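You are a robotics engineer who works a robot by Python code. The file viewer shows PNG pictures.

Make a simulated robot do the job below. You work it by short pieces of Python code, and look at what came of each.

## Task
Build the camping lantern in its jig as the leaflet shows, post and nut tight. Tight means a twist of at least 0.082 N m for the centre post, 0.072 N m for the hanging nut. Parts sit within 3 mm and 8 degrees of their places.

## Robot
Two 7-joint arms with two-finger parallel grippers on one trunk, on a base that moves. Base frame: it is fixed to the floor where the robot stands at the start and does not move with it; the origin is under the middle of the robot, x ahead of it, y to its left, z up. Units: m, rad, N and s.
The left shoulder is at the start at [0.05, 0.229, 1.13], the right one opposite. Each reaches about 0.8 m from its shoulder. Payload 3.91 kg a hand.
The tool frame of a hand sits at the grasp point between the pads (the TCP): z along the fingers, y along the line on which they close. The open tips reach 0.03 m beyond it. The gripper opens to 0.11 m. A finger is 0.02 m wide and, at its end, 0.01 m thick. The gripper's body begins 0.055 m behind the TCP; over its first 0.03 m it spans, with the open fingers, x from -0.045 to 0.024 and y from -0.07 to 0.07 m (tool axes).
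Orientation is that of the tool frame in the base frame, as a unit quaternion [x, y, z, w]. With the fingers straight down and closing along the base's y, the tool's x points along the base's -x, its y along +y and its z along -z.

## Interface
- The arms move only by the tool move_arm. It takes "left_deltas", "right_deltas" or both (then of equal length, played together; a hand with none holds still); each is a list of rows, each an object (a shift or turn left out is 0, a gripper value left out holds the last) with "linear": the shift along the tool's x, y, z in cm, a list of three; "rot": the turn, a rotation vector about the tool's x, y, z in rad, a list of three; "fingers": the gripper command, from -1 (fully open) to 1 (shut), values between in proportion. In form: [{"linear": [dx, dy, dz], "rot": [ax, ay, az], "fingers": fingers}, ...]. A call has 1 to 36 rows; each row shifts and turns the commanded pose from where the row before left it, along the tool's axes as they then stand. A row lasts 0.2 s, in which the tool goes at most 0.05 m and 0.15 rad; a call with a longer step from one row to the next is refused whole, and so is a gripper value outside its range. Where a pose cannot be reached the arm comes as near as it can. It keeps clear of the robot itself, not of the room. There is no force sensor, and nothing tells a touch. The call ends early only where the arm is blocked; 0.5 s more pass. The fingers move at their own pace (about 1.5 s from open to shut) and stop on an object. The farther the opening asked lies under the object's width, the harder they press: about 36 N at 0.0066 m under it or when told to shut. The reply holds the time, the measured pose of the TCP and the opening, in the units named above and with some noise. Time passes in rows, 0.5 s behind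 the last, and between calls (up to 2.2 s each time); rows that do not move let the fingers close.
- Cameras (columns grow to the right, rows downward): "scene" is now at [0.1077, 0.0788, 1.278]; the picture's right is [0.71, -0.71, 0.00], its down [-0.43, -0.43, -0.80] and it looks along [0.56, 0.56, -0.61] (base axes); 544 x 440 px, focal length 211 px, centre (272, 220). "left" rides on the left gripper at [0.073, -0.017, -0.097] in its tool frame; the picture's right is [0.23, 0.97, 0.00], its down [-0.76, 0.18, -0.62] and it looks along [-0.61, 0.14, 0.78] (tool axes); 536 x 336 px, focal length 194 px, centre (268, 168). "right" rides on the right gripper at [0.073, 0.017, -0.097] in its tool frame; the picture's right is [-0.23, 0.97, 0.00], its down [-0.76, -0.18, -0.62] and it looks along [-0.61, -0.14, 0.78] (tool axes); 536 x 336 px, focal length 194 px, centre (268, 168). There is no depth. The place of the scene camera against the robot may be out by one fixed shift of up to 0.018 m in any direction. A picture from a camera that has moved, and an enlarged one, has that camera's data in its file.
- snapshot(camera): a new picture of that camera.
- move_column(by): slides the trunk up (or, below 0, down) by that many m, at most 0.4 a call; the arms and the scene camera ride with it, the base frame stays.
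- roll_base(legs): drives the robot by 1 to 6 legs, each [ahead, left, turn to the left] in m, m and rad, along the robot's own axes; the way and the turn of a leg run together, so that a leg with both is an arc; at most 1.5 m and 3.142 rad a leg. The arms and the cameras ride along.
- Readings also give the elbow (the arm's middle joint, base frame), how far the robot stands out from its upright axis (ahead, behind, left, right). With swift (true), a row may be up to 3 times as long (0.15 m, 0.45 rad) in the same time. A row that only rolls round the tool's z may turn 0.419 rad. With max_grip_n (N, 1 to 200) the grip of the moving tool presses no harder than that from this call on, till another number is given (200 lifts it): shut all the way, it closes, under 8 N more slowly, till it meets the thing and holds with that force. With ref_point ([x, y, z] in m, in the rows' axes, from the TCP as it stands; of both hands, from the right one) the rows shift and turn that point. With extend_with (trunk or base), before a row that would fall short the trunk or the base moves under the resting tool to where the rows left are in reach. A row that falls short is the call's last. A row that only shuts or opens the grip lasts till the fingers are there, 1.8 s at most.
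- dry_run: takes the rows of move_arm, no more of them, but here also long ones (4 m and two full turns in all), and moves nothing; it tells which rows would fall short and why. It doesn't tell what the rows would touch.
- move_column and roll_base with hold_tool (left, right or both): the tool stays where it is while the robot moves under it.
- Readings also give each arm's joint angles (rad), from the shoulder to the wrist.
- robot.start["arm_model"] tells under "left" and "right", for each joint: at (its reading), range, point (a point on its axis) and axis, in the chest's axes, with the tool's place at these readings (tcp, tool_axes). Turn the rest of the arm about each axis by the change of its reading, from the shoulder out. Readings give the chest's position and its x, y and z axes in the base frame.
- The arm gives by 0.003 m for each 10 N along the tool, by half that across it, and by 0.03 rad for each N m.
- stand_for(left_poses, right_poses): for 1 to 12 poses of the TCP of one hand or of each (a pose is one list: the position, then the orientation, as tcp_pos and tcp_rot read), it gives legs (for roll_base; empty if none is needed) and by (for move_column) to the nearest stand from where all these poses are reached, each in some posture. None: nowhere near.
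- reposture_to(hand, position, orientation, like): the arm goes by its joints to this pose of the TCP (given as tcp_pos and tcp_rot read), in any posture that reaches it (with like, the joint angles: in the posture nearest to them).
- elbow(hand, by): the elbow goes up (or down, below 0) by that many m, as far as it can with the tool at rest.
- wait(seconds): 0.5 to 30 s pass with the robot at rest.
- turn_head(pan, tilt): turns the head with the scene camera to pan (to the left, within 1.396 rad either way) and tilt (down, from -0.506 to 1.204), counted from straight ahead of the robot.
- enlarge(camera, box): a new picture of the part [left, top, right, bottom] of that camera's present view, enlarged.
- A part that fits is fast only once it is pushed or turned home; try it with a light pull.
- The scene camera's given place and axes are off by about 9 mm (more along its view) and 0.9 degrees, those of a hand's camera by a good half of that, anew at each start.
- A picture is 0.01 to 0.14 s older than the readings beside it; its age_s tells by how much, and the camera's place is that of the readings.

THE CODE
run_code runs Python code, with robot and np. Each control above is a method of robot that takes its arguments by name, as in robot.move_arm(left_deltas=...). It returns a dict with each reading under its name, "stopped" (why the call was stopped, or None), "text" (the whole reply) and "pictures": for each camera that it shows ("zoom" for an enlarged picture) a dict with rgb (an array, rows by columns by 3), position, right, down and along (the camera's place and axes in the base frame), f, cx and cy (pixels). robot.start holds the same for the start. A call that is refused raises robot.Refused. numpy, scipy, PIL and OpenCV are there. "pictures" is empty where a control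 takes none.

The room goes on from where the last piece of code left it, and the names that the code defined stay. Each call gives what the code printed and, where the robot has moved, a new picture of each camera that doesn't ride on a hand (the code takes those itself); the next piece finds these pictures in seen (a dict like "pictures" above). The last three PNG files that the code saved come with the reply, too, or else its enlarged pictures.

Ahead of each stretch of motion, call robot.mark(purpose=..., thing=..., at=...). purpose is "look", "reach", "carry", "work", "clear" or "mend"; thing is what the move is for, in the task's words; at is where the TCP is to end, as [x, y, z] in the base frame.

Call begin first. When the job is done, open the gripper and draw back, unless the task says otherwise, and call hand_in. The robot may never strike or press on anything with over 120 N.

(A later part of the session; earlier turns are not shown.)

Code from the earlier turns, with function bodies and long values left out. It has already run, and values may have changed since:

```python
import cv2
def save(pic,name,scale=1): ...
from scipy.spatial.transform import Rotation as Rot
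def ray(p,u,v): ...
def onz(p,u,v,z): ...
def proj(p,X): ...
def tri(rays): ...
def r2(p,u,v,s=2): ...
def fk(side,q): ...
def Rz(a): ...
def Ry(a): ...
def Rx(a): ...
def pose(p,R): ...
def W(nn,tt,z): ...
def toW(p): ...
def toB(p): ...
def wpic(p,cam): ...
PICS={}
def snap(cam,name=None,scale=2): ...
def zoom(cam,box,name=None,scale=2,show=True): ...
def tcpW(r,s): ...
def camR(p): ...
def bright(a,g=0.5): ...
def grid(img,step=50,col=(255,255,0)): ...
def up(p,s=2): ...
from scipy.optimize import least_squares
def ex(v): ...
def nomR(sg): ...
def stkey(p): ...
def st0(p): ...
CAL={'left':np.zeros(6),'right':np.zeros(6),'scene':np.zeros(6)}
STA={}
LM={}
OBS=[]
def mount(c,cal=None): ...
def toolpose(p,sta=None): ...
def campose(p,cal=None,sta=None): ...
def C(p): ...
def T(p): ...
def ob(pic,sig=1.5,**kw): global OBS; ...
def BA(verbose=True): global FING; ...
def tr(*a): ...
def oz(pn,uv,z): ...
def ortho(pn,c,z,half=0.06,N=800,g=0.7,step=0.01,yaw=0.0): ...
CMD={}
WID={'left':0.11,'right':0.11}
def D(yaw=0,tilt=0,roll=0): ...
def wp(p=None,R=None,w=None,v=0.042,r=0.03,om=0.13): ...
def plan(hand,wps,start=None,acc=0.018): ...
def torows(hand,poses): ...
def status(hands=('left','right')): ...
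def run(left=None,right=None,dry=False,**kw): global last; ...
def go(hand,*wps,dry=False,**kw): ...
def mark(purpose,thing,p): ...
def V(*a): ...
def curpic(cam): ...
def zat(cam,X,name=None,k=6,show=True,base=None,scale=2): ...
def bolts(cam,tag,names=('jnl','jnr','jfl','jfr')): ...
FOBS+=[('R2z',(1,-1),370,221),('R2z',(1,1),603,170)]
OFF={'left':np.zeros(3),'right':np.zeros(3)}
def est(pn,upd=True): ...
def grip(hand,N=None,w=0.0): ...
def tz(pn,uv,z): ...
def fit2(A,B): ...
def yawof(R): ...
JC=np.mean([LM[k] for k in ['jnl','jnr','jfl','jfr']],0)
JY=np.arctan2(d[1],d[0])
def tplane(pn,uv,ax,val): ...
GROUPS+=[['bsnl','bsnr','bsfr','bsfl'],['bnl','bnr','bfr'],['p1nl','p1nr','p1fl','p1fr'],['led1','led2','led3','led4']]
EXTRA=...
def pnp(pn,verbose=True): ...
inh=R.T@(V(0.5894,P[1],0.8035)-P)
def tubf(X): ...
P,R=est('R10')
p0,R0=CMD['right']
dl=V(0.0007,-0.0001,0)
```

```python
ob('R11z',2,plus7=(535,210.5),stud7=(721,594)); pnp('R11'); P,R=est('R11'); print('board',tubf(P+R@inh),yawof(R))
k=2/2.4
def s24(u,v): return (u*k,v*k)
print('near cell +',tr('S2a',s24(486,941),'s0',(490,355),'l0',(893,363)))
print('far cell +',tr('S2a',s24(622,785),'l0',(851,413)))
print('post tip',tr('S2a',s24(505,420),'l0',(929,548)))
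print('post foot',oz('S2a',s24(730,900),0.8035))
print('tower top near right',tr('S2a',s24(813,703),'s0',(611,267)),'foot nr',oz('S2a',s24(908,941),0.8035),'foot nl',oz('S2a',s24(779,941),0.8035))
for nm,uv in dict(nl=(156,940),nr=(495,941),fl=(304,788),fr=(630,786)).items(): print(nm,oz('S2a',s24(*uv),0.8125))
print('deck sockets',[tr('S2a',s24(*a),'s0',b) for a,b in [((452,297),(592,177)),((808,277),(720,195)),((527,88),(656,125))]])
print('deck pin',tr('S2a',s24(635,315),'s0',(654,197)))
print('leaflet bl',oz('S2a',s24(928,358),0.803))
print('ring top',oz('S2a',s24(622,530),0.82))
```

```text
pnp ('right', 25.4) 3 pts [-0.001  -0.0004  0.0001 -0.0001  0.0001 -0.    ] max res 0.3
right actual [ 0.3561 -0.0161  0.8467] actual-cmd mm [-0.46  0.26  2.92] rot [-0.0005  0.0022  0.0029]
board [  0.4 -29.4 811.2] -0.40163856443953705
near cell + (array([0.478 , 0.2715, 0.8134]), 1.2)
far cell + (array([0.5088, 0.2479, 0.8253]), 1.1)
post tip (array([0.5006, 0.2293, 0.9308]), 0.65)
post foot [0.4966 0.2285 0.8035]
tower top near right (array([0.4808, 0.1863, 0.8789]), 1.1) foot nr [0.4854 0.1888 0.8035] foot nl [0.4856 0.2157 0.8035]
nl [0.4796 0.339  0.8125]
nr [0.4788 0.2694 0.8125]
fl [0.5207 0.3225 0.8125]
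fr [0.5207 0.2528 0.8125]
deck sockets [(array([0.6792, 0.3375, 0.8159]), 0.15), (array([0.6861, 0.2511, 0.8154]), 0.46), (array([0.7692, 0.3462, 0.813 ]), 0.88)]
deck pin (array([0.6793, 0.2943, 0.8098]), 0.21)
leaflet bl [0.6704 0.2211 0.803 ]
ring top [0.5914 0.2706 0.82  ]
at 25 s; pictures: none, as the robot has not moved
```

```python
PARKR=V(0.38,-0.19,0.95)
p0,R0=CMD['right']
mark('clear','small blue board',PARKR)
run(right=[(p0+V(0,0,0.002),R0,0.015),(p0+V(0,0,0.002),R0,0.015)]+plan('right',[wp(V(p0[0],p0[1],0.925),w=0.015,r=0.03,v=0.03),wp(PARKR,D(45),w=0.022)],start=(p0+V(0,0,0.002),R0)) if WID.update(right=0.015) is None else None)
C1=V(0.479,0.321,0)
w1=[wp(C1+V(-0.02,0.015,0.96),D(-80),0.04,r=0.06),wp(C1+V(0,0,0.872),D(-90.5),0.030,v=0.03)]
go('left',*w1,dry=True)
```

```text
right t 28.5 P [ 0.3781 -0.1897  0.9509] err mm [-1.9  0.3  0.9] rot err [ 0.0004 -0.002   0.0031] w 0.0215 q [1.429, 0.913, -1.374, 2.129, 1.541, -1.688, 0.419] elbow [ 0.255 -0.462  1.109] chest z 1.1311
15 rows: every row is in reach
at 29 s; pictures: scene
```

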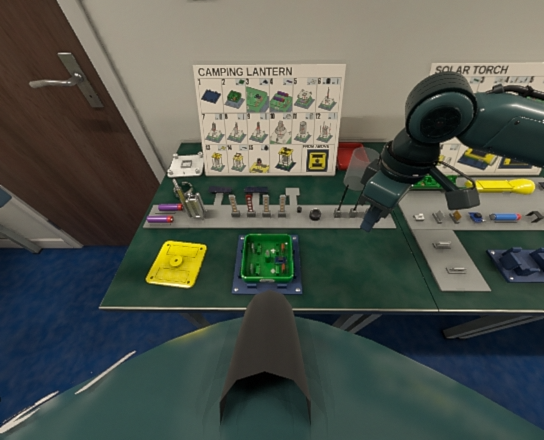

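```python
mark('reach','cell',C1+V(0,0,0.8405))
go('left',*w1)
snap('left','L12'); zoom('left',[160,50,380,190],'L12z',show=False); est('L12')
snap('right','R12'); zat('right',V(0.356,0.005,0.82),'R12z',k=3.5); bolts('right','R12'); bolts('scene','S12')
save(PICS['L12z'],'L12z.png',2)
```

```text
left t 32.2 P [0.4806 0.3214 0.8732] err mm [1.6 0.4 1.2] rot err [ 0.0028 -0.0006 -0.0006] w 0.0306 q [-1.082, 2.346, 0.616, 1.642, 1.922, -0.991, -1.005] elbow [0.259 0.442 1.222] chest z 1.1311
left actual [0.48   0.321  0.8735] actual-cmd mm [ 1.03 -0.04  1.46] rot [ 0.0029 -0.0024  0.    ]
right bolts {'jnl': [-0.4, -0.12, 5335], 'jfr': [-0.29, 0.65, 5262]}
scene bolts {'jnl': [-0.15, -0.16, 5464], 'jnr': [-0.23, -0.21, 5415], 'jfl': [-0.21, -0.2, 5577], 'jfr': [-0.22, -0.28, 5488]}
at 32 s; pictures: scene, R12.png, R12z.png, L12z.png
```

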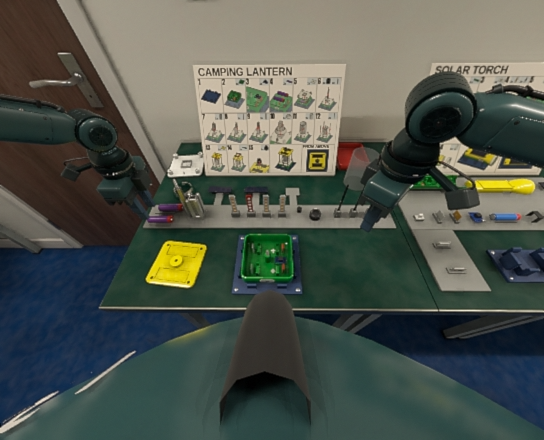

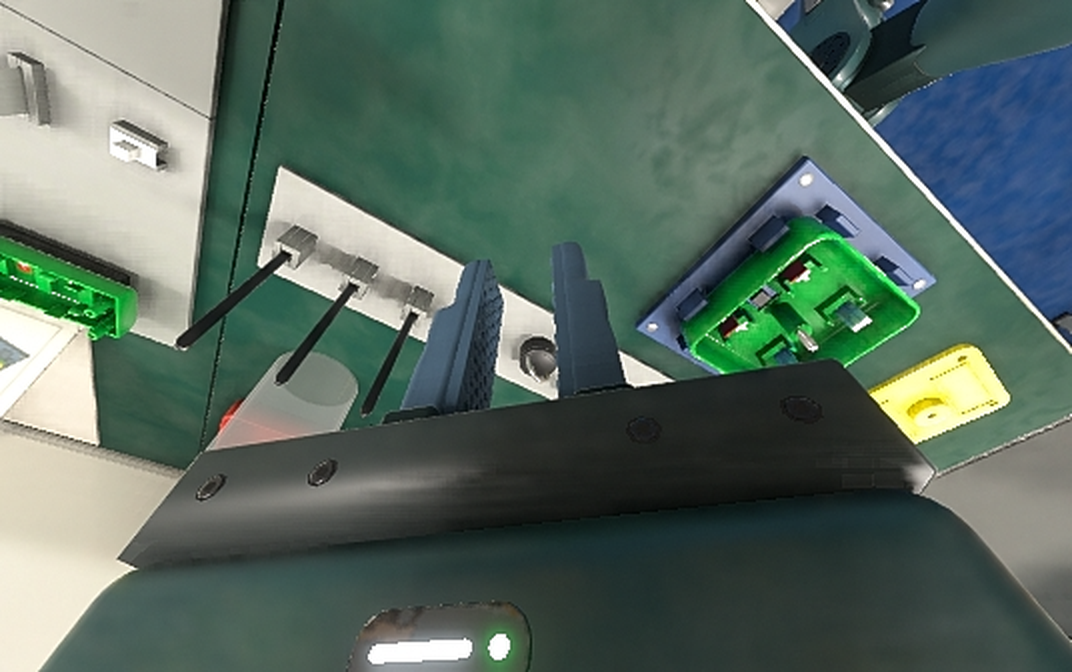

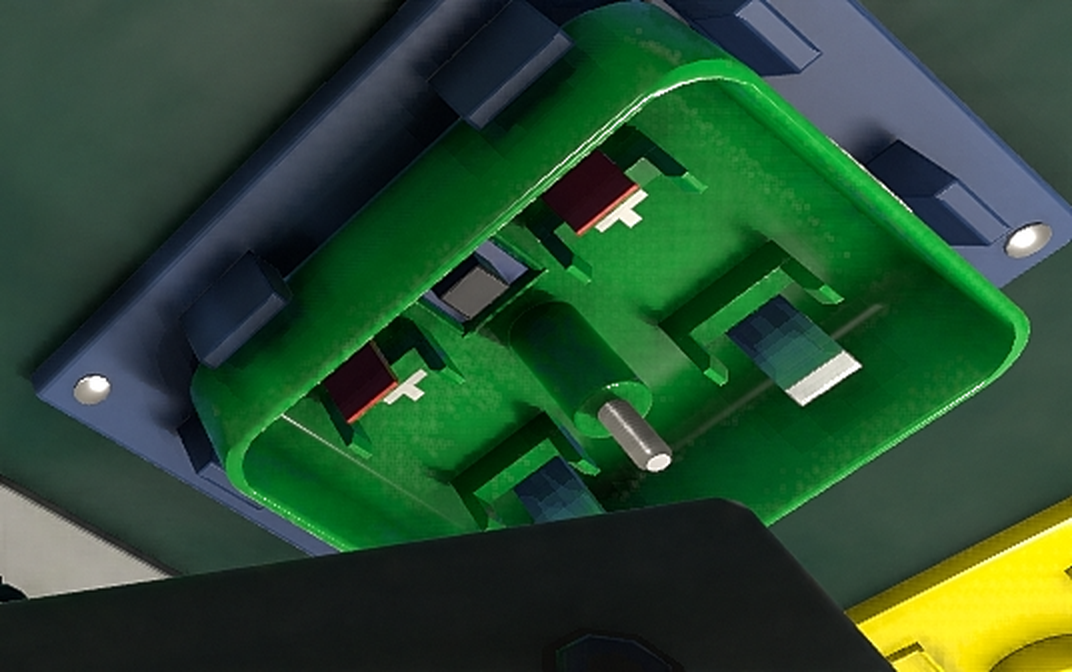

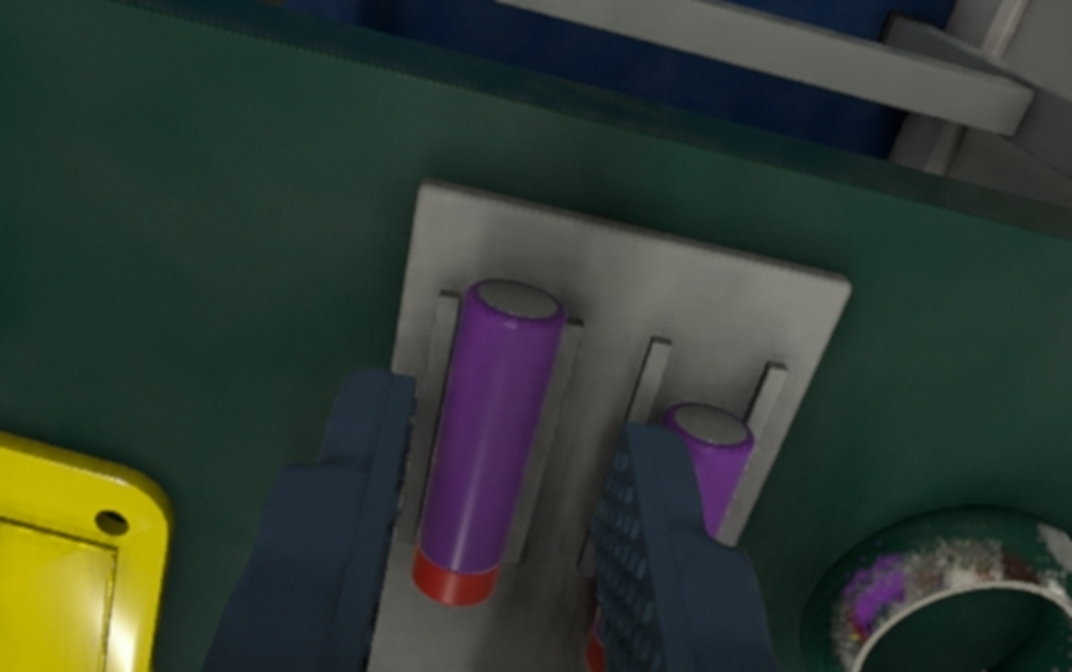

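```python
ob('L12z',2,trl=(421,186),trfl=(852,288),cfl=(111.5,522)); ob('S2a',1.5,trfl=s24(238,755),trl=s24(99,1046)); ob('L1a',2,trfl=(921,638),trl=(931,519)); ob('Rf2',2,trl=(916,183))
ob('R12z',2,stud7=(658,462),jfr=(92,388)); ob('R12',1.5,trr=(278.5,167),jnr=(805.5,180))
GROUPS[2]=['trl','trr','trfl']
FOBS+=[('L12z',(1,-1),415,379),('L12z',(1,1),627,424)]
BA(); est('L12')
for nm,a,b in [('L near inner post top R',(843,308),(722,383)),('L near outer post top R',(838,86),(842,300)),('L cradle floor inner R',(820,260),(685,335)),('spring top near',(1040,112),(862,365)),('red top near',(307,275),(640,187))]:
    X,e=tr('R10z',a,'R12z',b); print(nm,tubf(X),e)
save(np.hstack([ortho('L12z',V(0.5,0.30,0),0.8125,0.06,720),ortho('S2a',V(0.5,0.30,0),0.8125,0.06,720)]),'a.png')
```

```text
rms 12.660592635692934 fing [-0.4  0.5  0.9  0.8  0.1  0.7  0.2 -2.7  0.2 -0.3  0.  -0.1  0.1 -0.1 -0.6  1.7  1.4 -0.6 -2.   1.1  2.2 -0.1 -1.8 -1.3] 0.009632038277740352
left [ 0.0016  0.0026  0.0025  0.0033 -0.0018  0.0014]
right [-0.0037  0.0029 -0.0002  0.0029 -0.0003 -0.009 ]
scene [ 0.0016 -0.0049  0.0029 -0.006  -0.0071  0.0068]
('left', 0.0) [-0.0002  0.001   0.      0.0004  0.0004  0.0003]
('left', 5.5) [ 0.0002 -0.0005 -0.0003 -0.0005 -0.0003  0.    ]
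('left', 32.2) [-0.0001  0.0011  0.      0.0001  0.0001  0.0002]
('right', 5.5) [-0.0006 -0.0008 -0.      0.0012 -0.0004 -0.0003]
('right', 7.9) [-0.0001 -0.      0.     -0.0001  0.0002  0.0006]
('right', 9.2) [ 0.0005  0.001   0.0001 -0.      0.0001  0.0004]
('right', 13.7) [ 0.0009 -0.      0.0001  0.0001 -0.     -0.0003]
('right', 14.9) [-0.      0.0001 -0.0001  0.0001  0.     -0.0001]
('right', 18.3) [-0.0008 -0.0009 -0.0008 -0.0003 -0.0001  0.0001]
('right', 20.7) [-0.0005  0.      0.0002 -0.0002  0.0001  0.    ]
('right', 23.5) [ 0.0009  0.0003  0.0002  0.      0.     -0.0003]
('right', 24.4) [-0.0004 -0.0001  0.0003 -0.      0.0001 -0.    ]
('right', 25.4) [-0.0006 -0.0002  0.0002 -0.0001  0.0001  0.    ]
('right', 32.2) [ 0.0003 -0.0006 -0.0002 -0.0003  0.     -0.001 ]
('scene', 0.0) [-0.0002 -0.0013 -0.0004 -0.0006  0.0011 -0.0013]
('scene', 5.5) [ 0.      0.0001  0.0002  0.0003 -0.0002  0.0001]
('scene', 7.9) [ 0.0001  0.0003  0.     -0.0005 -0.     -0.    ]
('scene', 9.2) [ 0.0001  0.0001  0.0002  0.0001 -0.0002  0.0002]
('scene', 13.7) [ 0.0001  0.0002 -0.0001  0.0001 -0.0002  0.0001]
('scene', 14.9) [ 0.0001  0.0001 -0.0001  0.0001 -0.0001  0.0001]
('scene', 18.3) [ 0.     -0.0001 -0.      0.0005 -0.0002  0.0002]
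('scene', 23.5) [ 0.0001  0.0001  0.0001  0.0001 -0.0002  0.0002]
('scene', 32.2) [ 0.0001  0.0001 -0.      0.     -0.0001  0.0002]
big ('Rf2', 'trl') [249.3244  58.8964]
left actual [0.48   0.322  0.8735] actual-cmd mm [0.97 1.02 1.5 ] rot [ 0.0029 -0.0022  0.0003]
L near inner post top R [-14.7  18.4 832.6] 0.66
L near outer post top R [-37.9  17.9 833.9] 0.14
L cradle floor inner R [-15.2  19.1 817.9] 0.29
spring top near [-31.5  36.3 833.6] 0.05
red top near [-31.6 -35.6 834.5] 0.16
at 32 s; pictures: a.png
```

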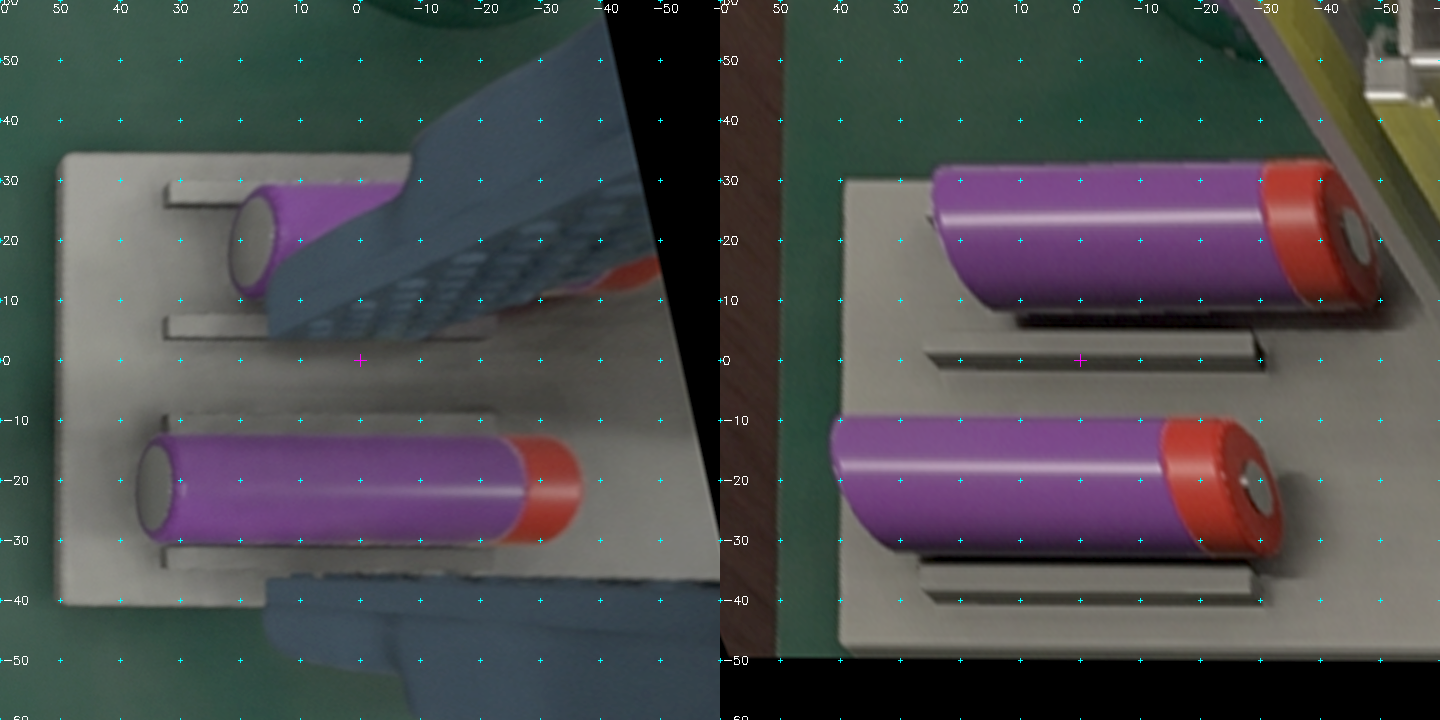

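```python
OBS=[o for o in OBS if not(o[0]=='Rf2')]
BA(False); print(CAL); est('L12')
def rect(pn,c,ex_,ey_,half=0.03,N=720,g=0.6,step=0.005):
    "plane through c; ex_ to the right, ey_ up"
    p=C(pn) if isinstance(pn,str) else pn
    s=2*half/N; ii=(np.arange(N)+0.5-N/2)*s; A,B=np.meshgrid(ii,-ii)
    X=np.asarray(c)+A[...,None]*np.asarray(ex_)+B[...,None]*np.asarray(ey_)
    uv=proj(p,X).astype(np.float32)-0.5
    im=bright(cv2.remap(p['rgb'],uv[...,0],uv[...,1],cv2.INTER_CUBIC),g); k=int(half/step+1e-6)
    for i in range(-k,k+1):
        for j in range(-k,k+1):
            cv2.drawMarker(im,(int(round(N/2-0.5+j*step/s)),int(round(N/2-0.5-i*step/s))),(255,0,255) if i==j==0 else (0,255,255),cv2.MARKER_CROSS,13 if i==j==0 else 5,1)
        cv2.putText(im,'%g'%round(i*step*1000,1),(2,int(N/2-i*step/s)+4),0,0.4,(255,255,255),1)
        cv2.putText(im,'%g'%round(i*step*1000,1),(int(N/2+i*step/s)-8,12),0,0.4,(255,255,255),1)
    return im
TC=0.5*(LM['plus7']+LM['plusf7'])+V(0,0.0119,0); print(TC,LM['stud7'])
def tw(x,y,z): return V(TC[0],TC[1],0)+Rz(JY)@V(x,y,z)
zat('right',tw(-0.025,0.025,0.825),'R12c',k=6,show=False)
save(np.hstack([rect('R12c',tw(-0.026,0.0192,0.825),Rz(JY)@V(1,0,0),V(0,0,1),0.02),ortho('R11z',tw(-0.026,0.0,0),0.829,0.045,720,yaw=JY,step=0.005)]),'a.png')
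```

```text
{'left': array([ 0.0016,  0.0026,  0.0025,  0.0031, -0.0016,  0.0014]), 'right': array([-0.0041,  0.0032, -0.0003,  0.0059, -0.0024, -0.0099]), 'scene': array([ 0.0025, -0.004 ,  0.0029, -0.0046, -0.0085,  0.007 ])}
left actual [0.48   0.3221 0.8735] actual-cmd mm [1.01 1.1  1.5 ] rot [ 0.0029 -0.0022  0.0002]
[0.3563 0.0132 0.8116] [0.3566 0.0132 0.8547]
at 32 s; pictures: a.png
```

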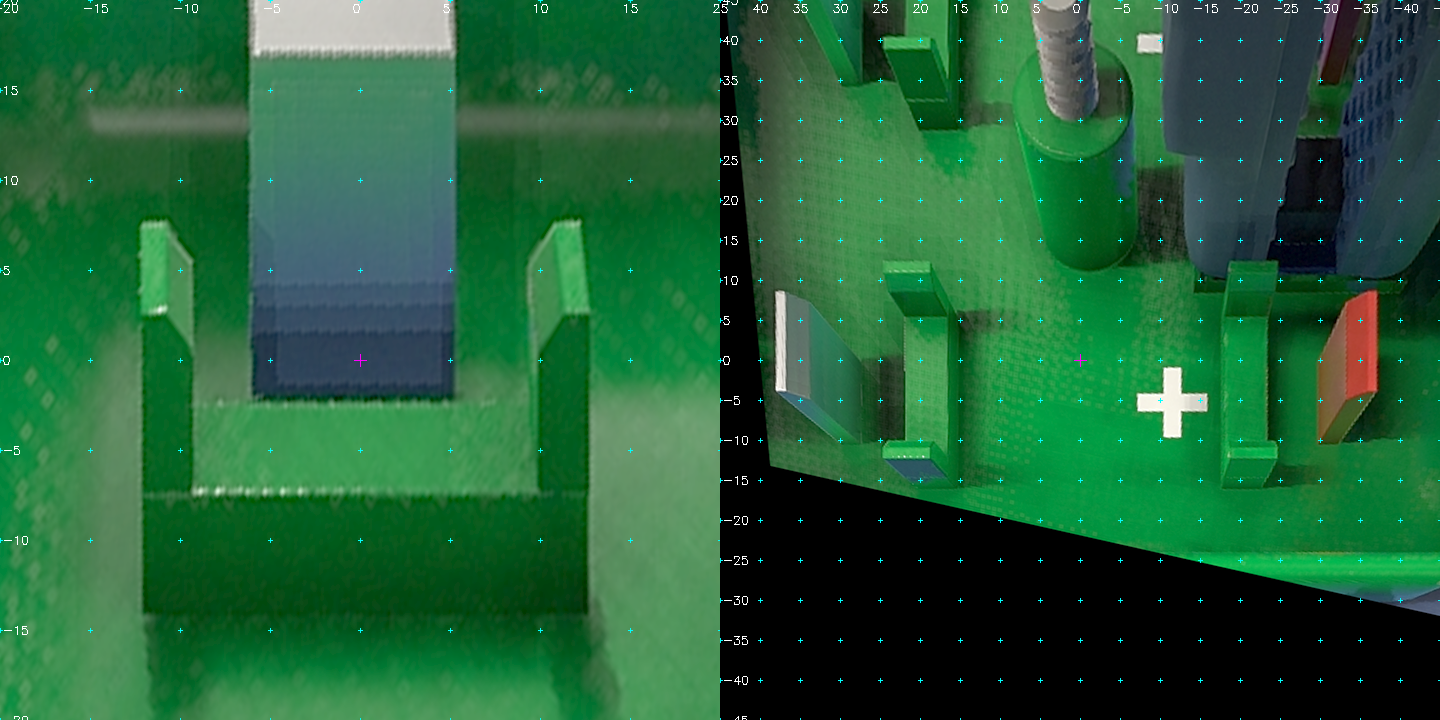

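```python
C1=V(0.4785,0.3022+0.0175,0)
go('left',wp(C1+V(0,0,0.8402)-OFF['left'],D(-90.5),w=0.025,v=0.012))
grip('left',25)
snap('left','L13'); zoom('left',[160,50,380,190],'L13z'); est('L13',False);
```

```text
left t 34.4 P [0.4788 0.3202 0.8396] err mm [1.4 1.6 0.9] rot err [-0.0011  0.0017 -0.0006] w 0.0271 q [-1.164, 2.365, 0.609, 1.62, 1.899, -0.918, -0.993] elbow [0.268 0.437 1.206] chest z 1.131
left t 35.1 P [0.4788 0.3202 0.8396] err mm [1.4 1.6 0.9] rot err [-0.0011  0.0017 -0.0006] w 0.027 q [-1.164, 2.365, 0.609, 1.618, 1.899, -0.918, -0.993] elbow [0.268 0.437 1.206] chest z 1.1311
left actual [0.4782 0.3195 0.8389] actual-cmd mm [0.71 0.91 0.22] rot [-0.0008  0.0012  0.0011]
at 35 s; pictures: scene, L13.png, L13z.png
```

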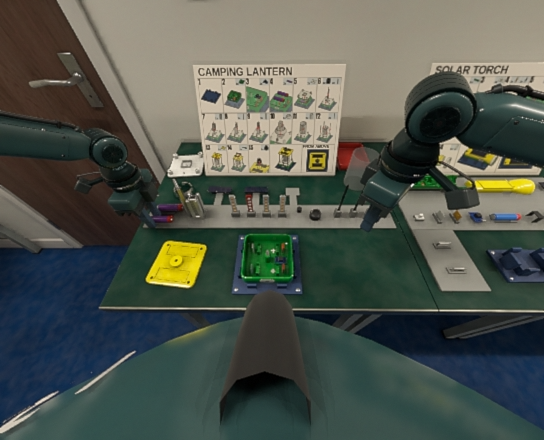

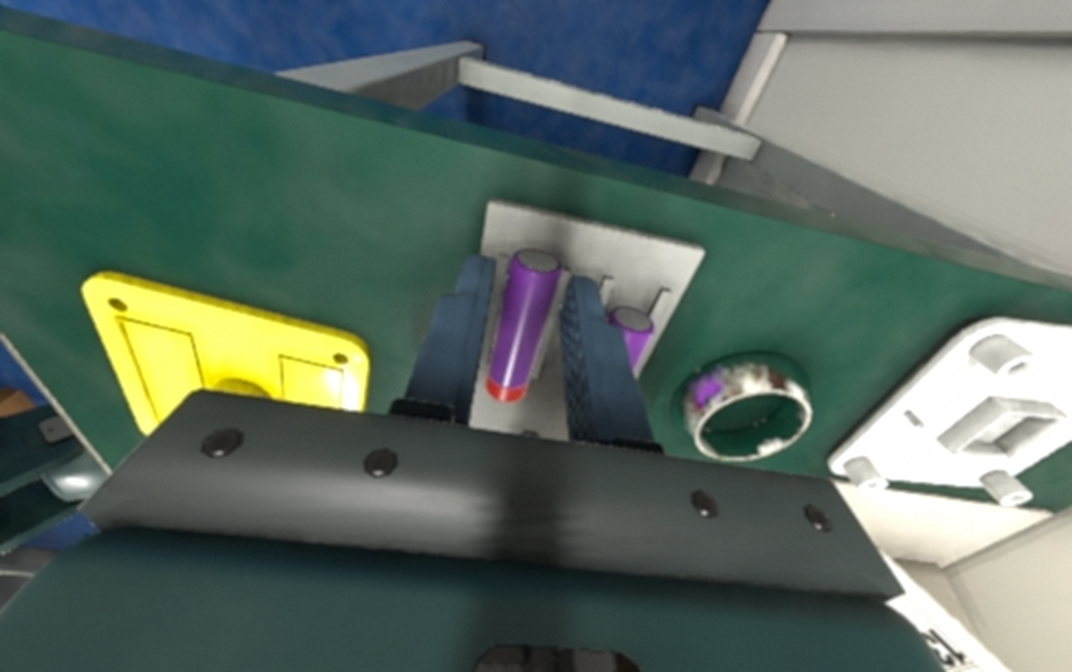

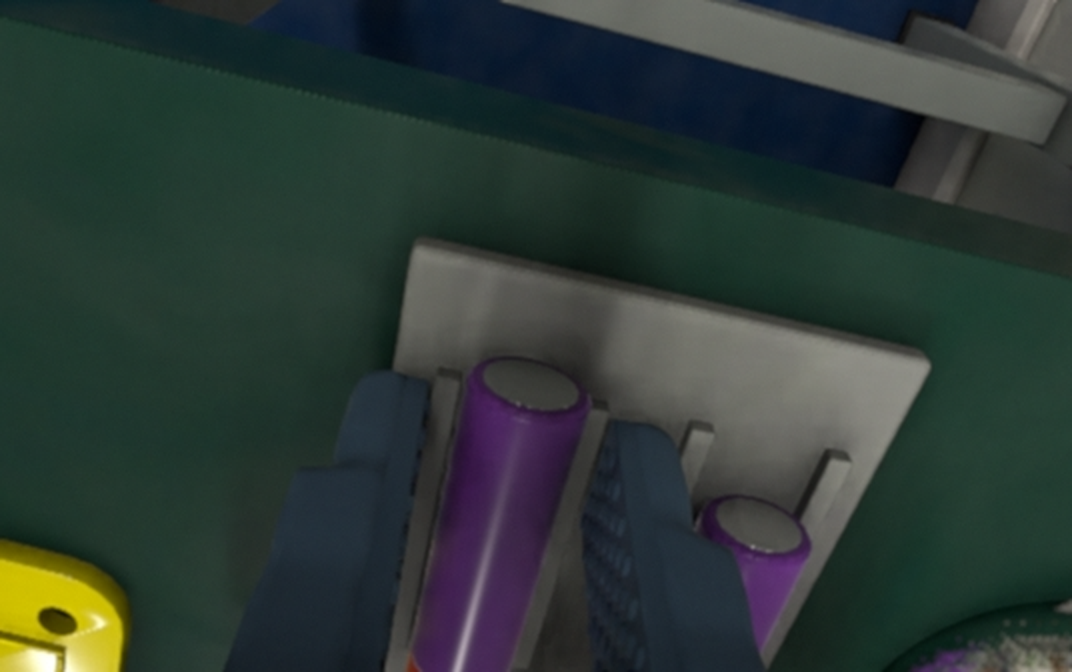

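```python
ob('L13z',2,trl=(413.5,244),trfl=(930,364),cfl=(57,621.5)); 
ob('L13z',2,railn=(437,375),railf=(851,462),railm=(714,431)); ob('L12z',2,railn=(441,295),railf=(787,371),railm=(671,344)); ob('S2a',1.5,railn=s24(184,1007))
zoom('left',[440,140,536,260],'L13d');zoom('scene',[130,190,190,238],'S13z')
BA(False); P,R=est('L13',False); print([LM[k] for k in ['railn','railf','railm','trl']], CAL['left'])
```

```text
left actual [0.4784 0.3198 0.8391] actual-cmd mm [0.95 1.22 0.37] rot [-0.0007  0.0011  0.001 ]
[array([0.4654, 0.3301, 0.808 ]), array([0.5303, 0.3305, 0.81  ]), array([0.5078, 0.331 , 0.8098]), array([0.459 , 0.3469, 0.8037])] [ 0.0016  0.0026  0.0025  0.0034 -0.0018  0.0015]
at 35 s; pictures: L13d.png, S13z.png
```

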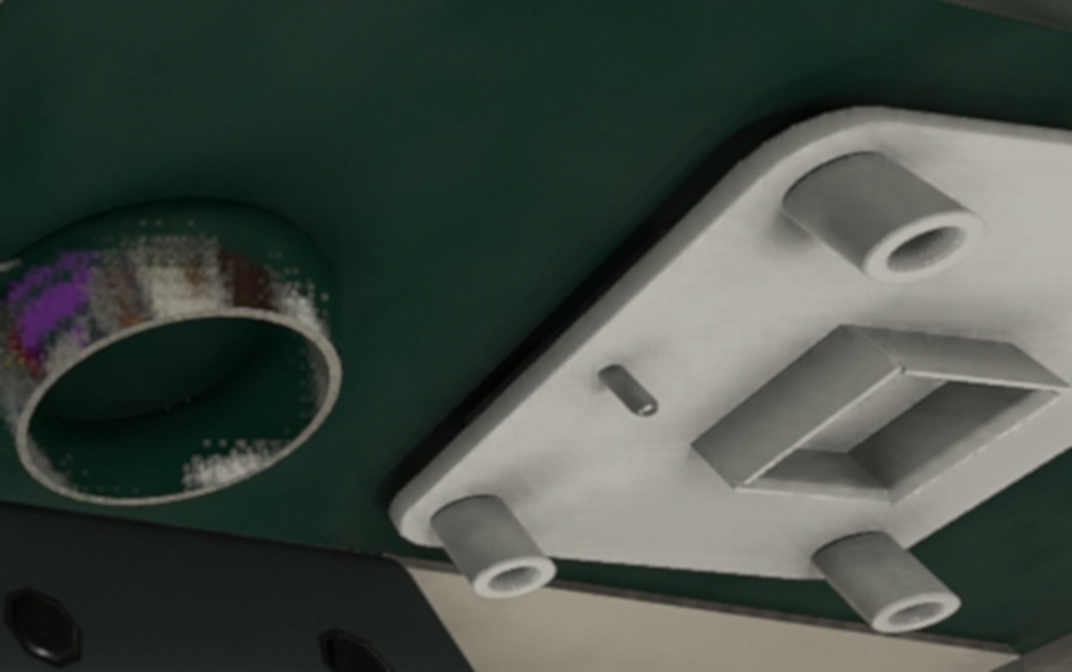

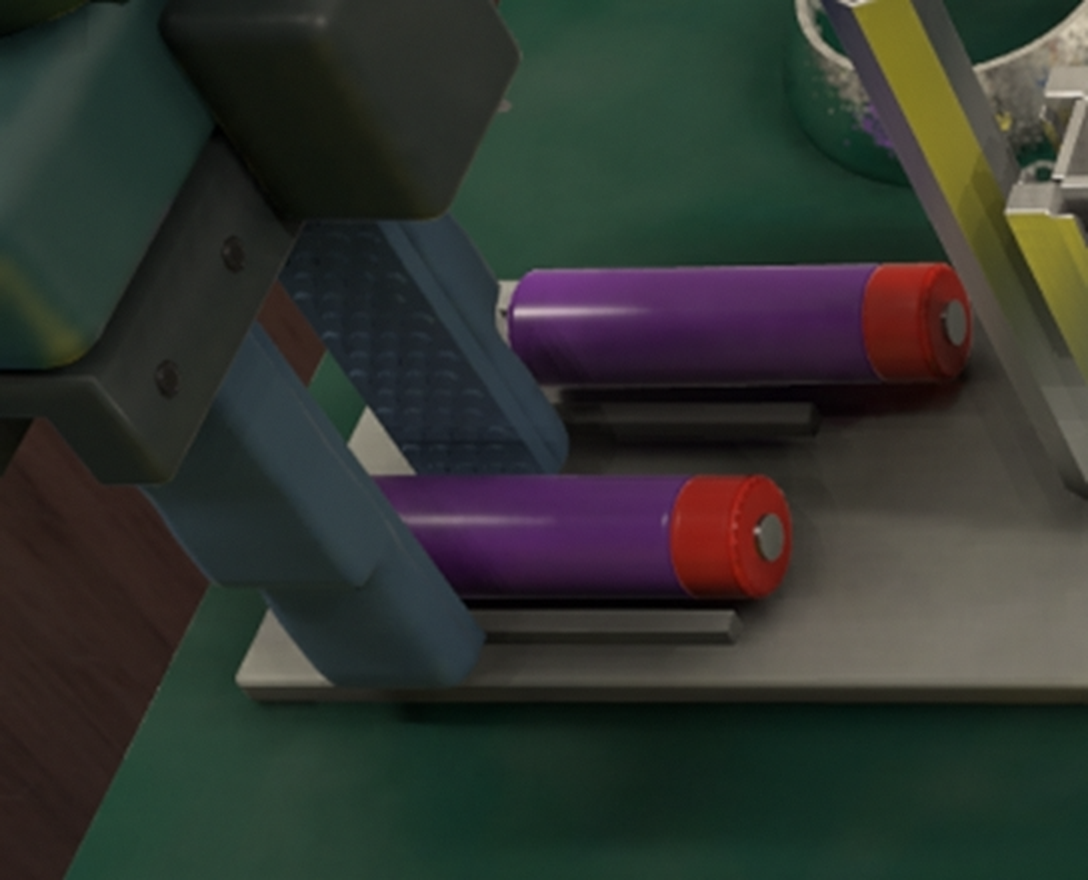

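```python
def xplane(pn,uv,ax,val):
    o,d=ray(C(pn),uv[0]/2,uv[1]/2); return o+d*(val-o[ax])/d[ax]
b=oz('S13z',(739,643),0.8037); print(b,xplane('S13z',(728,626),0,b[0]))
b=oz('S13z',(818,437),0.8037); print(b,xplane('S13z',(806,419),0,b[0]))
print('cell +',oz('S13z',(769,537),0.8127),oz('S13z',(955,322),0.8127),'cell -',oz('L13z',(531,385),0.8127),oz('L13z',(759,526),0.8127))
save(rect('L13z',V(0.4785,0.3305,0.8127),V(1,0,0),V(0,0,1),0.02),'a.png')
```

```text
[0.4655 0.2744 0.8037] [0.4655 0.2744 0.8079]
[0.505  0.274  0.8037] [0.505  0.2743 0.808 ]
cell + [0.4783 0.2703 0.8127] [0.5204 0.2539 0.8127] cell - [0.4787 0.3339 0.8127] [0.5197 0.3176 0.8127]
at 35 s; pictures: a.png
```

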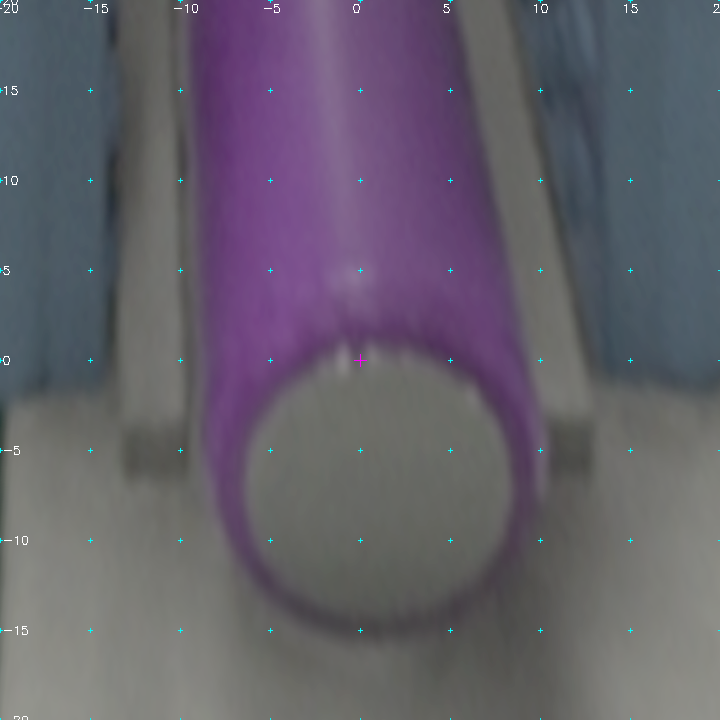

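```python
print(xplane('S13z',(485,636),0,0.4649),xplane('S13z',(485,636),1,0.3102))
p0,R0=CMD['left']
mark('mend','cell',p0+V(0,0,0.002))
run(left=[(p0,R0,0.031),(p0+V(0,0,0.0018),R0,0.031),(p0+V(0,0,0.0018),R0,0.0)])
snap('left','L14'); zoom('left',[160,50,380,190],'L14z'); est('L14',False);
```

```text
[0.4649 0.3106 0.8065] [0.4644 0.3102 0.8071]
left t 37.0 P [0.478  0.3201 0.8411] err mm [0.5 1.5 0.6] rot err [-0.0017 -0.0011  0.0022] w 0.017 q [-1.157, 2.363, 0.609, 1.623, 1.897, -0.92, -0.991] elbow [0.268 0.441 1.21 ] chest z 1.1311
left actual [0.4778 0.3191 0.8408] actual-cmd mm [0.33 0.54 0.29] rot [-0.0022 -0.0011  0.0001]
at 37 s; pictures: scene, L14.png, L14z.png
```

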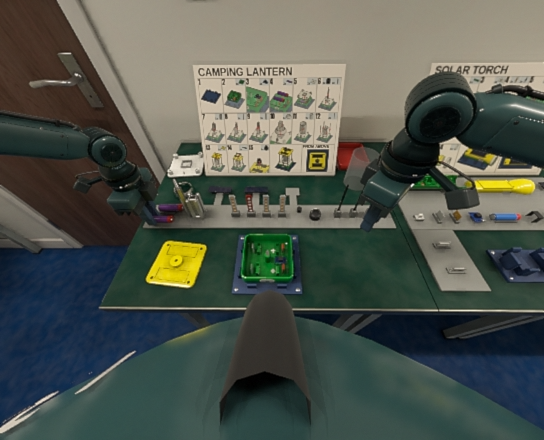

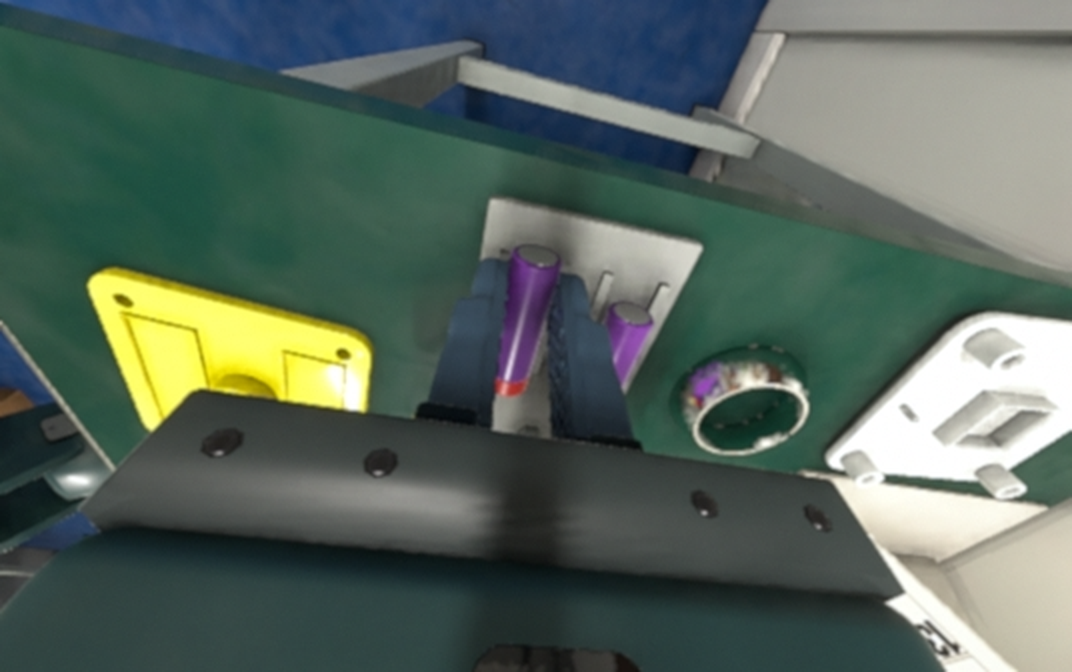

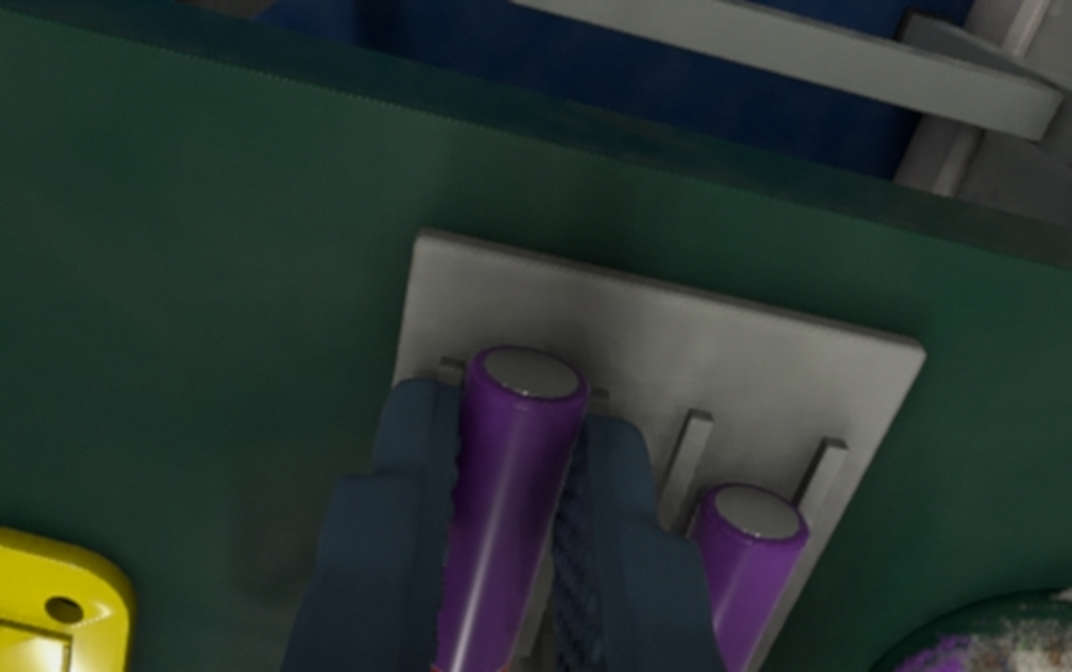

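```python
def tooltip(pn,hp,uv,ax,val):
    P,R=toolpose(PICS[hp]); o,d=ray(C(pn),uv[0]/2,uv[1]/2); o=R.T@(o-P); d=R.T@d
    return ((o+d*(val-o[ax])/d[ax])*1000).round(2)
print('R7',tooltip('S7b','R7',(654,270),0,0.0096),tooltip('S7b','R7',(756,270),0,0.0096))
print('R1',tooltip('S1f','R1',(572,629),0,0.0096),tooltip('S1f','R1',(616,484),0,-0.0096),tooltip('S1f','R1',(572,629),1,0.055),tooltip('S1f','R1',(616,484),1,0.055))
print('R6',tooltip('S6z','R6',(567,398),0,0.0096))
print('L13',tooltip('S13z','L13',(485,636),0,-0.0096),tooltip('S13z','L13',(485,636),1,-0.0135))
ob('L14z',2,trl=(415.5,235),trfl=(925,353),cfl=(64,610)); pnp('L14'); P,R=est('L14',False)
zat('scene',P+V(0,0,-0.025),'S14z',k=10)
cm=oz('L14z',(531,372),0.8127); print(cm, R.T@(cm-P))
```

```text
R7 [ 9.6  12.07 30.13] [  9.6  -12.39  30.16]
R1 [ 9.6  53.9  29.72] [-9.6  54.34 30.62] [ 8.07 55.   31.91] [-10.63  55.    31.92]
R6 [ 9.6  -7.73 30.83]
L13 [ -9.6  -13.77  32.13] [ -9.35 -13.5   32.48]
pnp ('left', 37.0) 3 pts [ 0.0004  0.0003  0.001  -0.      0.     -0.0002] max res 0.9
left actual [0.4782 0.3195 0.8418] actual-cmd mm [0.76 0.86 1.27] rot [-0.0022 -0.0011 -0.0001]
[0.4784 0.3342 0.8127] [0.0148 0.     0.029 ]
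at 37 s; pictures: S14z.png
```

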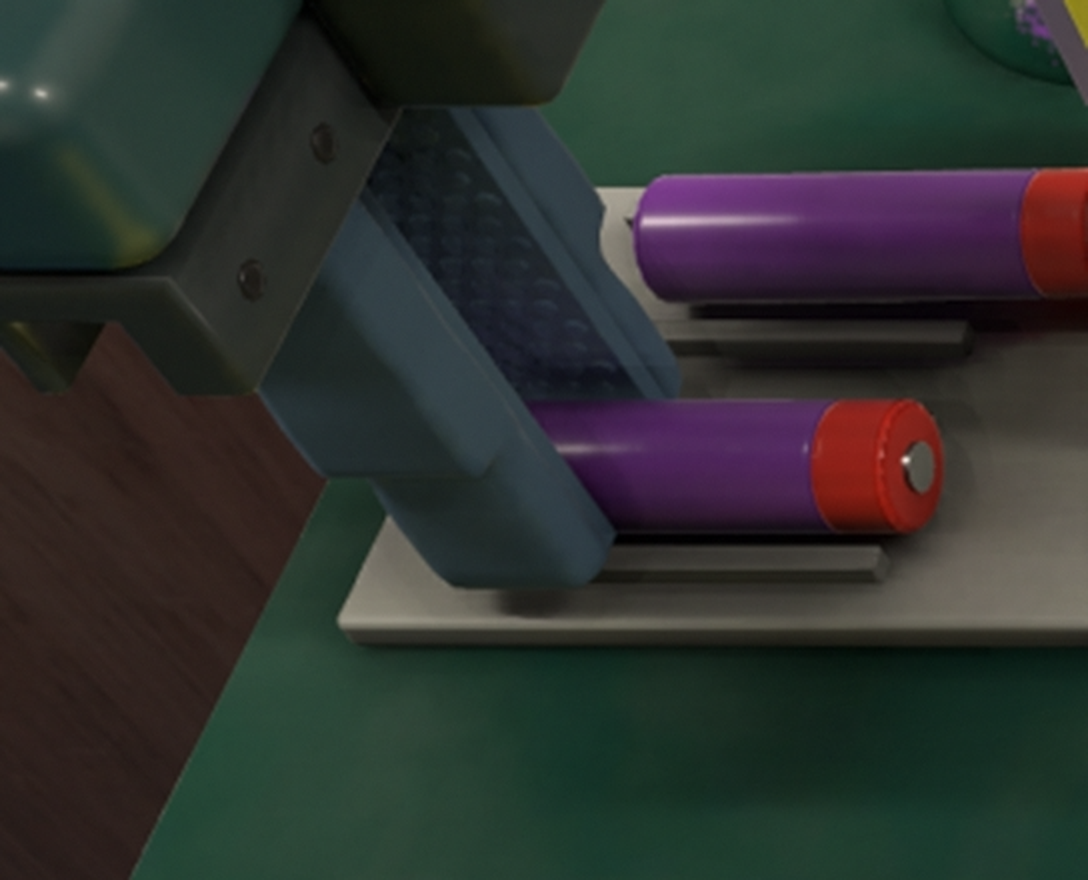

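```python
from scipy.sparse import lil_matrix
FING=np.array([0.0096,0.0007,0.030])
TOBS=[('S7b','R7',(1,1),654,270),('S7b','R7',(1,-1),756,270),('S1f','R1',(1,1),572,629),('S1f','R1',(-1,1),616,484),('S6z','R6',(1,-1),567,398),('S13z','L13',(-1,-1),485,636),('S14z','L14',(-1,-1),615,535)]
FOBS+=[('R4z',(1,-1),434,316),('R4z',(1,1),536,292),('R8z',(1,-1),385,296),('R8z',(1,1),512,265),('R7z',(1,-1),331,343),('R7z',(1,1),595,287),('L13z',(1,-1),428,381),('L13z',(1,1),612,421)]
def BA(verbose=True):
    global FING
    names=sorted({o[1] for o in OBS}); sts=sorted({stkey(PICS[o[0]]) for o in OBS}|{stkey(PICS[o[i]]) for o in TOBS for i in (0,1)})
    for nme in names:
        if nme not in LM:
            rs=[ray(C(o[0]),o[2],o[3]) for o in OBS if o[1]==nme]
            LM[nme]=tri(rs)[0] if len({stkey(PICS[o[0]]) for o in OBS if o[1]==nme})>1 else rs[0][0]+rs[0][1]*(0.81-rs[0][0][2])/rs[0][1][2]
    cams=['left','right','scene']; n0=21; ns=len(sts)
    x0=np.concatenate([CAL[c] for c in cams]+[FING]+[STA.get(s,np.zeros(6)) for s in sts]+[LM[k] for k in names])
    base={}
    for nm in [o[0] for o in OBS]+[o[i] for o in TOBS for i in (0,1)]:
        if stkey(PICS[nm]) not in base: base[stkey(PICS[nm])]=st0(PICS[nm])
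    si=np.array([sts.index(stkey(PICS[o[0]])) for o in OBS]); li=np.array([names.index(o[1]) for o in OBS])
    nrm=lambda pn,u,v:[(u-PICS[pn]['cx'])/PICS[pn]['f'],(v-PICS[pn]['cy'])/PICS[pn]['f']]
    uv=np.array([nrm(o[0],o[2],o[3]) for o in OBS]); wt=np.array([PICS[o[0]]['f']/o[4] for o in OBS])
    P0=np.array([base[s][0] for s in sts]);R0=np.array([base[s][1] for s in sts]); ci=np.array([cams.index(s[0]) for s in sts])
    wid=lambda pn:PICS[pn]['read'][PICS[pn]['cam']+'_width']/2
    fc=np.array([cams.index(PICS[o[0]]['cam']) for o in FOBS]); fs=np.array([o[1] for o in FOBS]); fw_=np.array([wid(o[0]) for o in FOBS]); fuv=np.array([nrm(o[0],o[2]/2,o[3]/2) for o in FOBS])
    ts=np.array([sts.index(stkey(PICS[o[0]])) for o in TOBS]); th=np.array([sts.index(stkey(PICS[o[1]])) for o in TOBS]); tsg=np.array([o[2] for o in TOBS]); tw_=np.array([wid(o[1]) for o in TOBS]); tuv=np.array([nrm(o[0],o[3]/2,o[4]/2) for o in TOBS])
    GI=[[names.index(k) for k in G if k in names] for G in GROUPS]
    def res(x,full=False):
        cal=x[:18].reshape(3,6); fg=x[18:21]; st=x[n0:n0+6*ns].reshape(-1,6); L=x[n0+6*ns:].reshape(-1,3)
        M=[mount(c,cal[i]) for i,c in enumerate(cams)]; PM=np.array([m[0] for m in M]);RM=np.array([m[1] for m in M])
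        Rt=Rot.from_rotvec(st[:,3:]).as_matrix()@R0; Pt=P0+st[:,:3]; P=Pt+np.einsum('nij,nj->ni',Rt,PM[ci]); R=Rt@RM[ci]
        X=np.einsum('nji,nj->ni',R[si],L[li]-P[si]); e=(X[:,:2]/X[:,2:]-uv)*wt[:,None]
        cor=lambda s,w:np.stack([s[:,0]*fg[0],s[:,1]*(w+fg[1]),np.full(len(w),fg[2])],1)
        X=np.einsum('nji,nj->ni',RM[fc],cor(fs,fw_)-PM[fc]); f=(X[:,:2]/X[:,2:]-fuv)*X[:,2:]/0.00025
        X=np.einsum('nji,nj->ni',R[ts],Pt[th]+np.einsum('nij,nj->ni',Rt[th],cor(tsg,tw_))-P[ts]); t_=(X[:,:2]/X[:,2:]-tuv)*X[:,2:]/0.0004
        pr=[cal[:2,:3].ravel()/0.004,cal[:2,3:].ravel()/0.007,cal[2,:3]/0.012,cal[2,3:]/0.012,(fg-[0.01,0.0005,0.03])/[0.001,0.001,0.0007],st[:,:3].ravel()/0.0008,st[:,3:].ravel()/0.0012]
        g=[]
        for ii in GI: g+=list((L[ii,2]-L[ii,2].mean())/0.0001)
        Dd=dict(zip(names,L))
        for fn in EXTRA: g+=list(fn(Dd))
        if full: return e,f,t_,cal,fg,st,L
        return np.concatenate([e.ravel(),f.ravel(),t_.ravel(),g]+pr)
    s=least_squares(res,x0,x_scale=0.001,loss='soft_l1',f_scale=2.5,max_nfev=25)
    e,f,t_,cal,fg,st,L=res(s.x,True)
    for i,c in enumerate(cams): CAL[c]=cal[i].copy()
    FING=fg.copy()
    for i,k in enumerate(sts): STA[k]=st[i].copy()
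    for i,k in enumerate(names): LM[k]=L[i].copy()
    for o,ee in zip(OBS,e):
        if np.abs(ee).max()>2.5: print('big',o[:2],ee)
    if verbose:
        print('rms',np.sqrt((e**2).mean()),'FING',FING,'\nf',f.ravel().round(1),'\nt',t_.ravel().round(1))
        for c in cams: print(c,CAL[c])
BA(); P,R=est('L14',False)
print([ (k,LM[k]) for k in ['jnl','trl','stud7','plus7','plusf7']])
cm=oz('L14z',(531,372),LM['trl'][2]+0.009); print(cm, R.T@(cm-P))
```

```text
rms 0.40622583917847066 FING [0.0097 0.0008 0.0305] 
f [-0.6  0.3  0.2  0.3  0.5  0.2  0.7 -2.6 -0.2  0.4 -0.3 -0.1 -0.4  0.5 -0.7  1.4 -0.  -0.6 -0.9  1.2  1.3 -0.1 -1.6 -1.4 -1.  -0.9  0.1  0.4 -0.2 -0.1  0.8
  1.2  0.6  0.1 -0.2  0.9  0.7  0.2  0.7 -0.9] 
t [-1.4  0.9  1.2  0.8 -0.7  0.6 -0.3 -0.7 -0.4 -0.5  0.1 -0.   0.1 -0.1]
left [ 0.0028  0.0024  0.0013  0.0026 -0.0018  0.0013]
right [-0.0034  0.0033 -0.0015  0.0064 -0.0021 -0.0095]
scene [ 0.0018 -0.0037  0.0011 -0.0039 -0.0076  0.007 ]
left actual [0.478  0.3192 0.8417] actual-cmd mm [0.49 0.63 1.18] rot [-0.0022 -0.0011 -0.0001]
[('jnl', array([0.2898, 0.0806, 0.8083])), ('trl', array([0.4585, 0.3476, 0.8044])), ('stud7', array([0.3558, 0.0135, 0.8557])), ('plus7', array([0.3294, 0.0018, 0.8128])), ('plusf7', array([0.3812, 0.0014, 0.8128]))]
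[0.4781 0.3349 0.8134] [ 0.0157 -0.0001  0.0282]
at 37 s; pictures: none, as the robot has not moved
```

```python
EXTRA[1]=lambda L:[(L[a][2]-L[b][2]-0.008)/0.0003 for a,b in [('plus7','plusn'),('plusf7','plusn'),('stud7','stud'),('usb7','usb')]]
def refresh():
    global JC,JY,TC,ZJ
    JC=np.mean([LM[k] for k in ['jnl','jnr','jfl','jfr']],0); ZJ=JC[2]
    d=(LM['jfl']-LM['jnl'])+(LM['jfr']-LM['jnr'])+Rz(-np.pi/2)@((LM['jfl']-LM['jfr'])+(LM['jnl']-LM['jnr'])); JY=np.arctan2(d[1],d[0])
    TC=0.5*(0.5*(LM['plus7']+LM['plusf7'])+V(0,0.0119,0)+LM['stud7']); TC[2]=ZJ
    print('JC',JC,np.degrees(JY).round(2),'TC',TC)
def tw(x,y,z): return TC+Rz(JY)@V(x,y,z)
def tubf(X): return (Rz(-JY)@(X-TC)*1000).round(2)
BA(False); refresh(); P,R=est('L14',False); zc=LM['trl'][2]+0.009
cm=oz('L14z',(531,372),zc); cp=oz('S14z',(920,467),zc); print(cm,cp,R.T@(cm-P),R.T@(cp-P))
inh=R.T@((cm+cp)/2-P); print(inh)
Rt=D(np.degrees(JY)-90); tgt=tw(0.0259,0,0.0191)-Rt@inh
mark('carry','cell',tgt)
p0=CMD['left'][0]
go('left',wp(V(p0[0],p0[1],0.895),r=0.025,v=0.03),wp(V(0.41,0.27,0.915),r=0.05),wp(V(tgt[0],tgt[1]+0.01,0.91),Rt,r=0.025),wp(tgt+V(0,0,0.021)-V(0.0005,0.0005,0.001),v=0.015))
snap('left','L15'); bolts('left','L15'); zoom('left',[130,60,400,230],'L15z'); zat('right',tw(0.01,0,0.03),'R15z',k=3.5); bolts('right','R15');
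```

```text
JC [0.3551 0.0141 0.8091] -0.49 TC [0.3555 0.0135 0.8091]
left actual [0.478  0.3192 0.8417] actual-cmd mm [0.48 0.59 1.24] rot [-0.0022 -0.0011 -0.0001]
[0.478  0.3349 0.8141] [0.4782 0.2702 0.8141] [ 0.0157 -0.0001  0.0276] [-0.0489  0.0006  0.0278]
[-0.0166  0.0003  0.0277]
left t 39.1 P [0.3918 0.1289 0.9102] err mm [11.  99.6 34.3] rot err [0.    0.    0.002] w 0.017 q [-1.155, 2.566, 0.979, 2.018, 1.754, -1.11, -0.284] elbow [0.301 0.384 1.229] chest z 1.1312
left bolts {'jnl': [-0.98, -1.65, 5085]}
right bolts {'jnl': [-0.13, -0.73, 5360], 'jfr': [-0.01, -0.23, 5235]}
at 39 s; pictures: scene, L15.png, L15z.png, R15z.png
```

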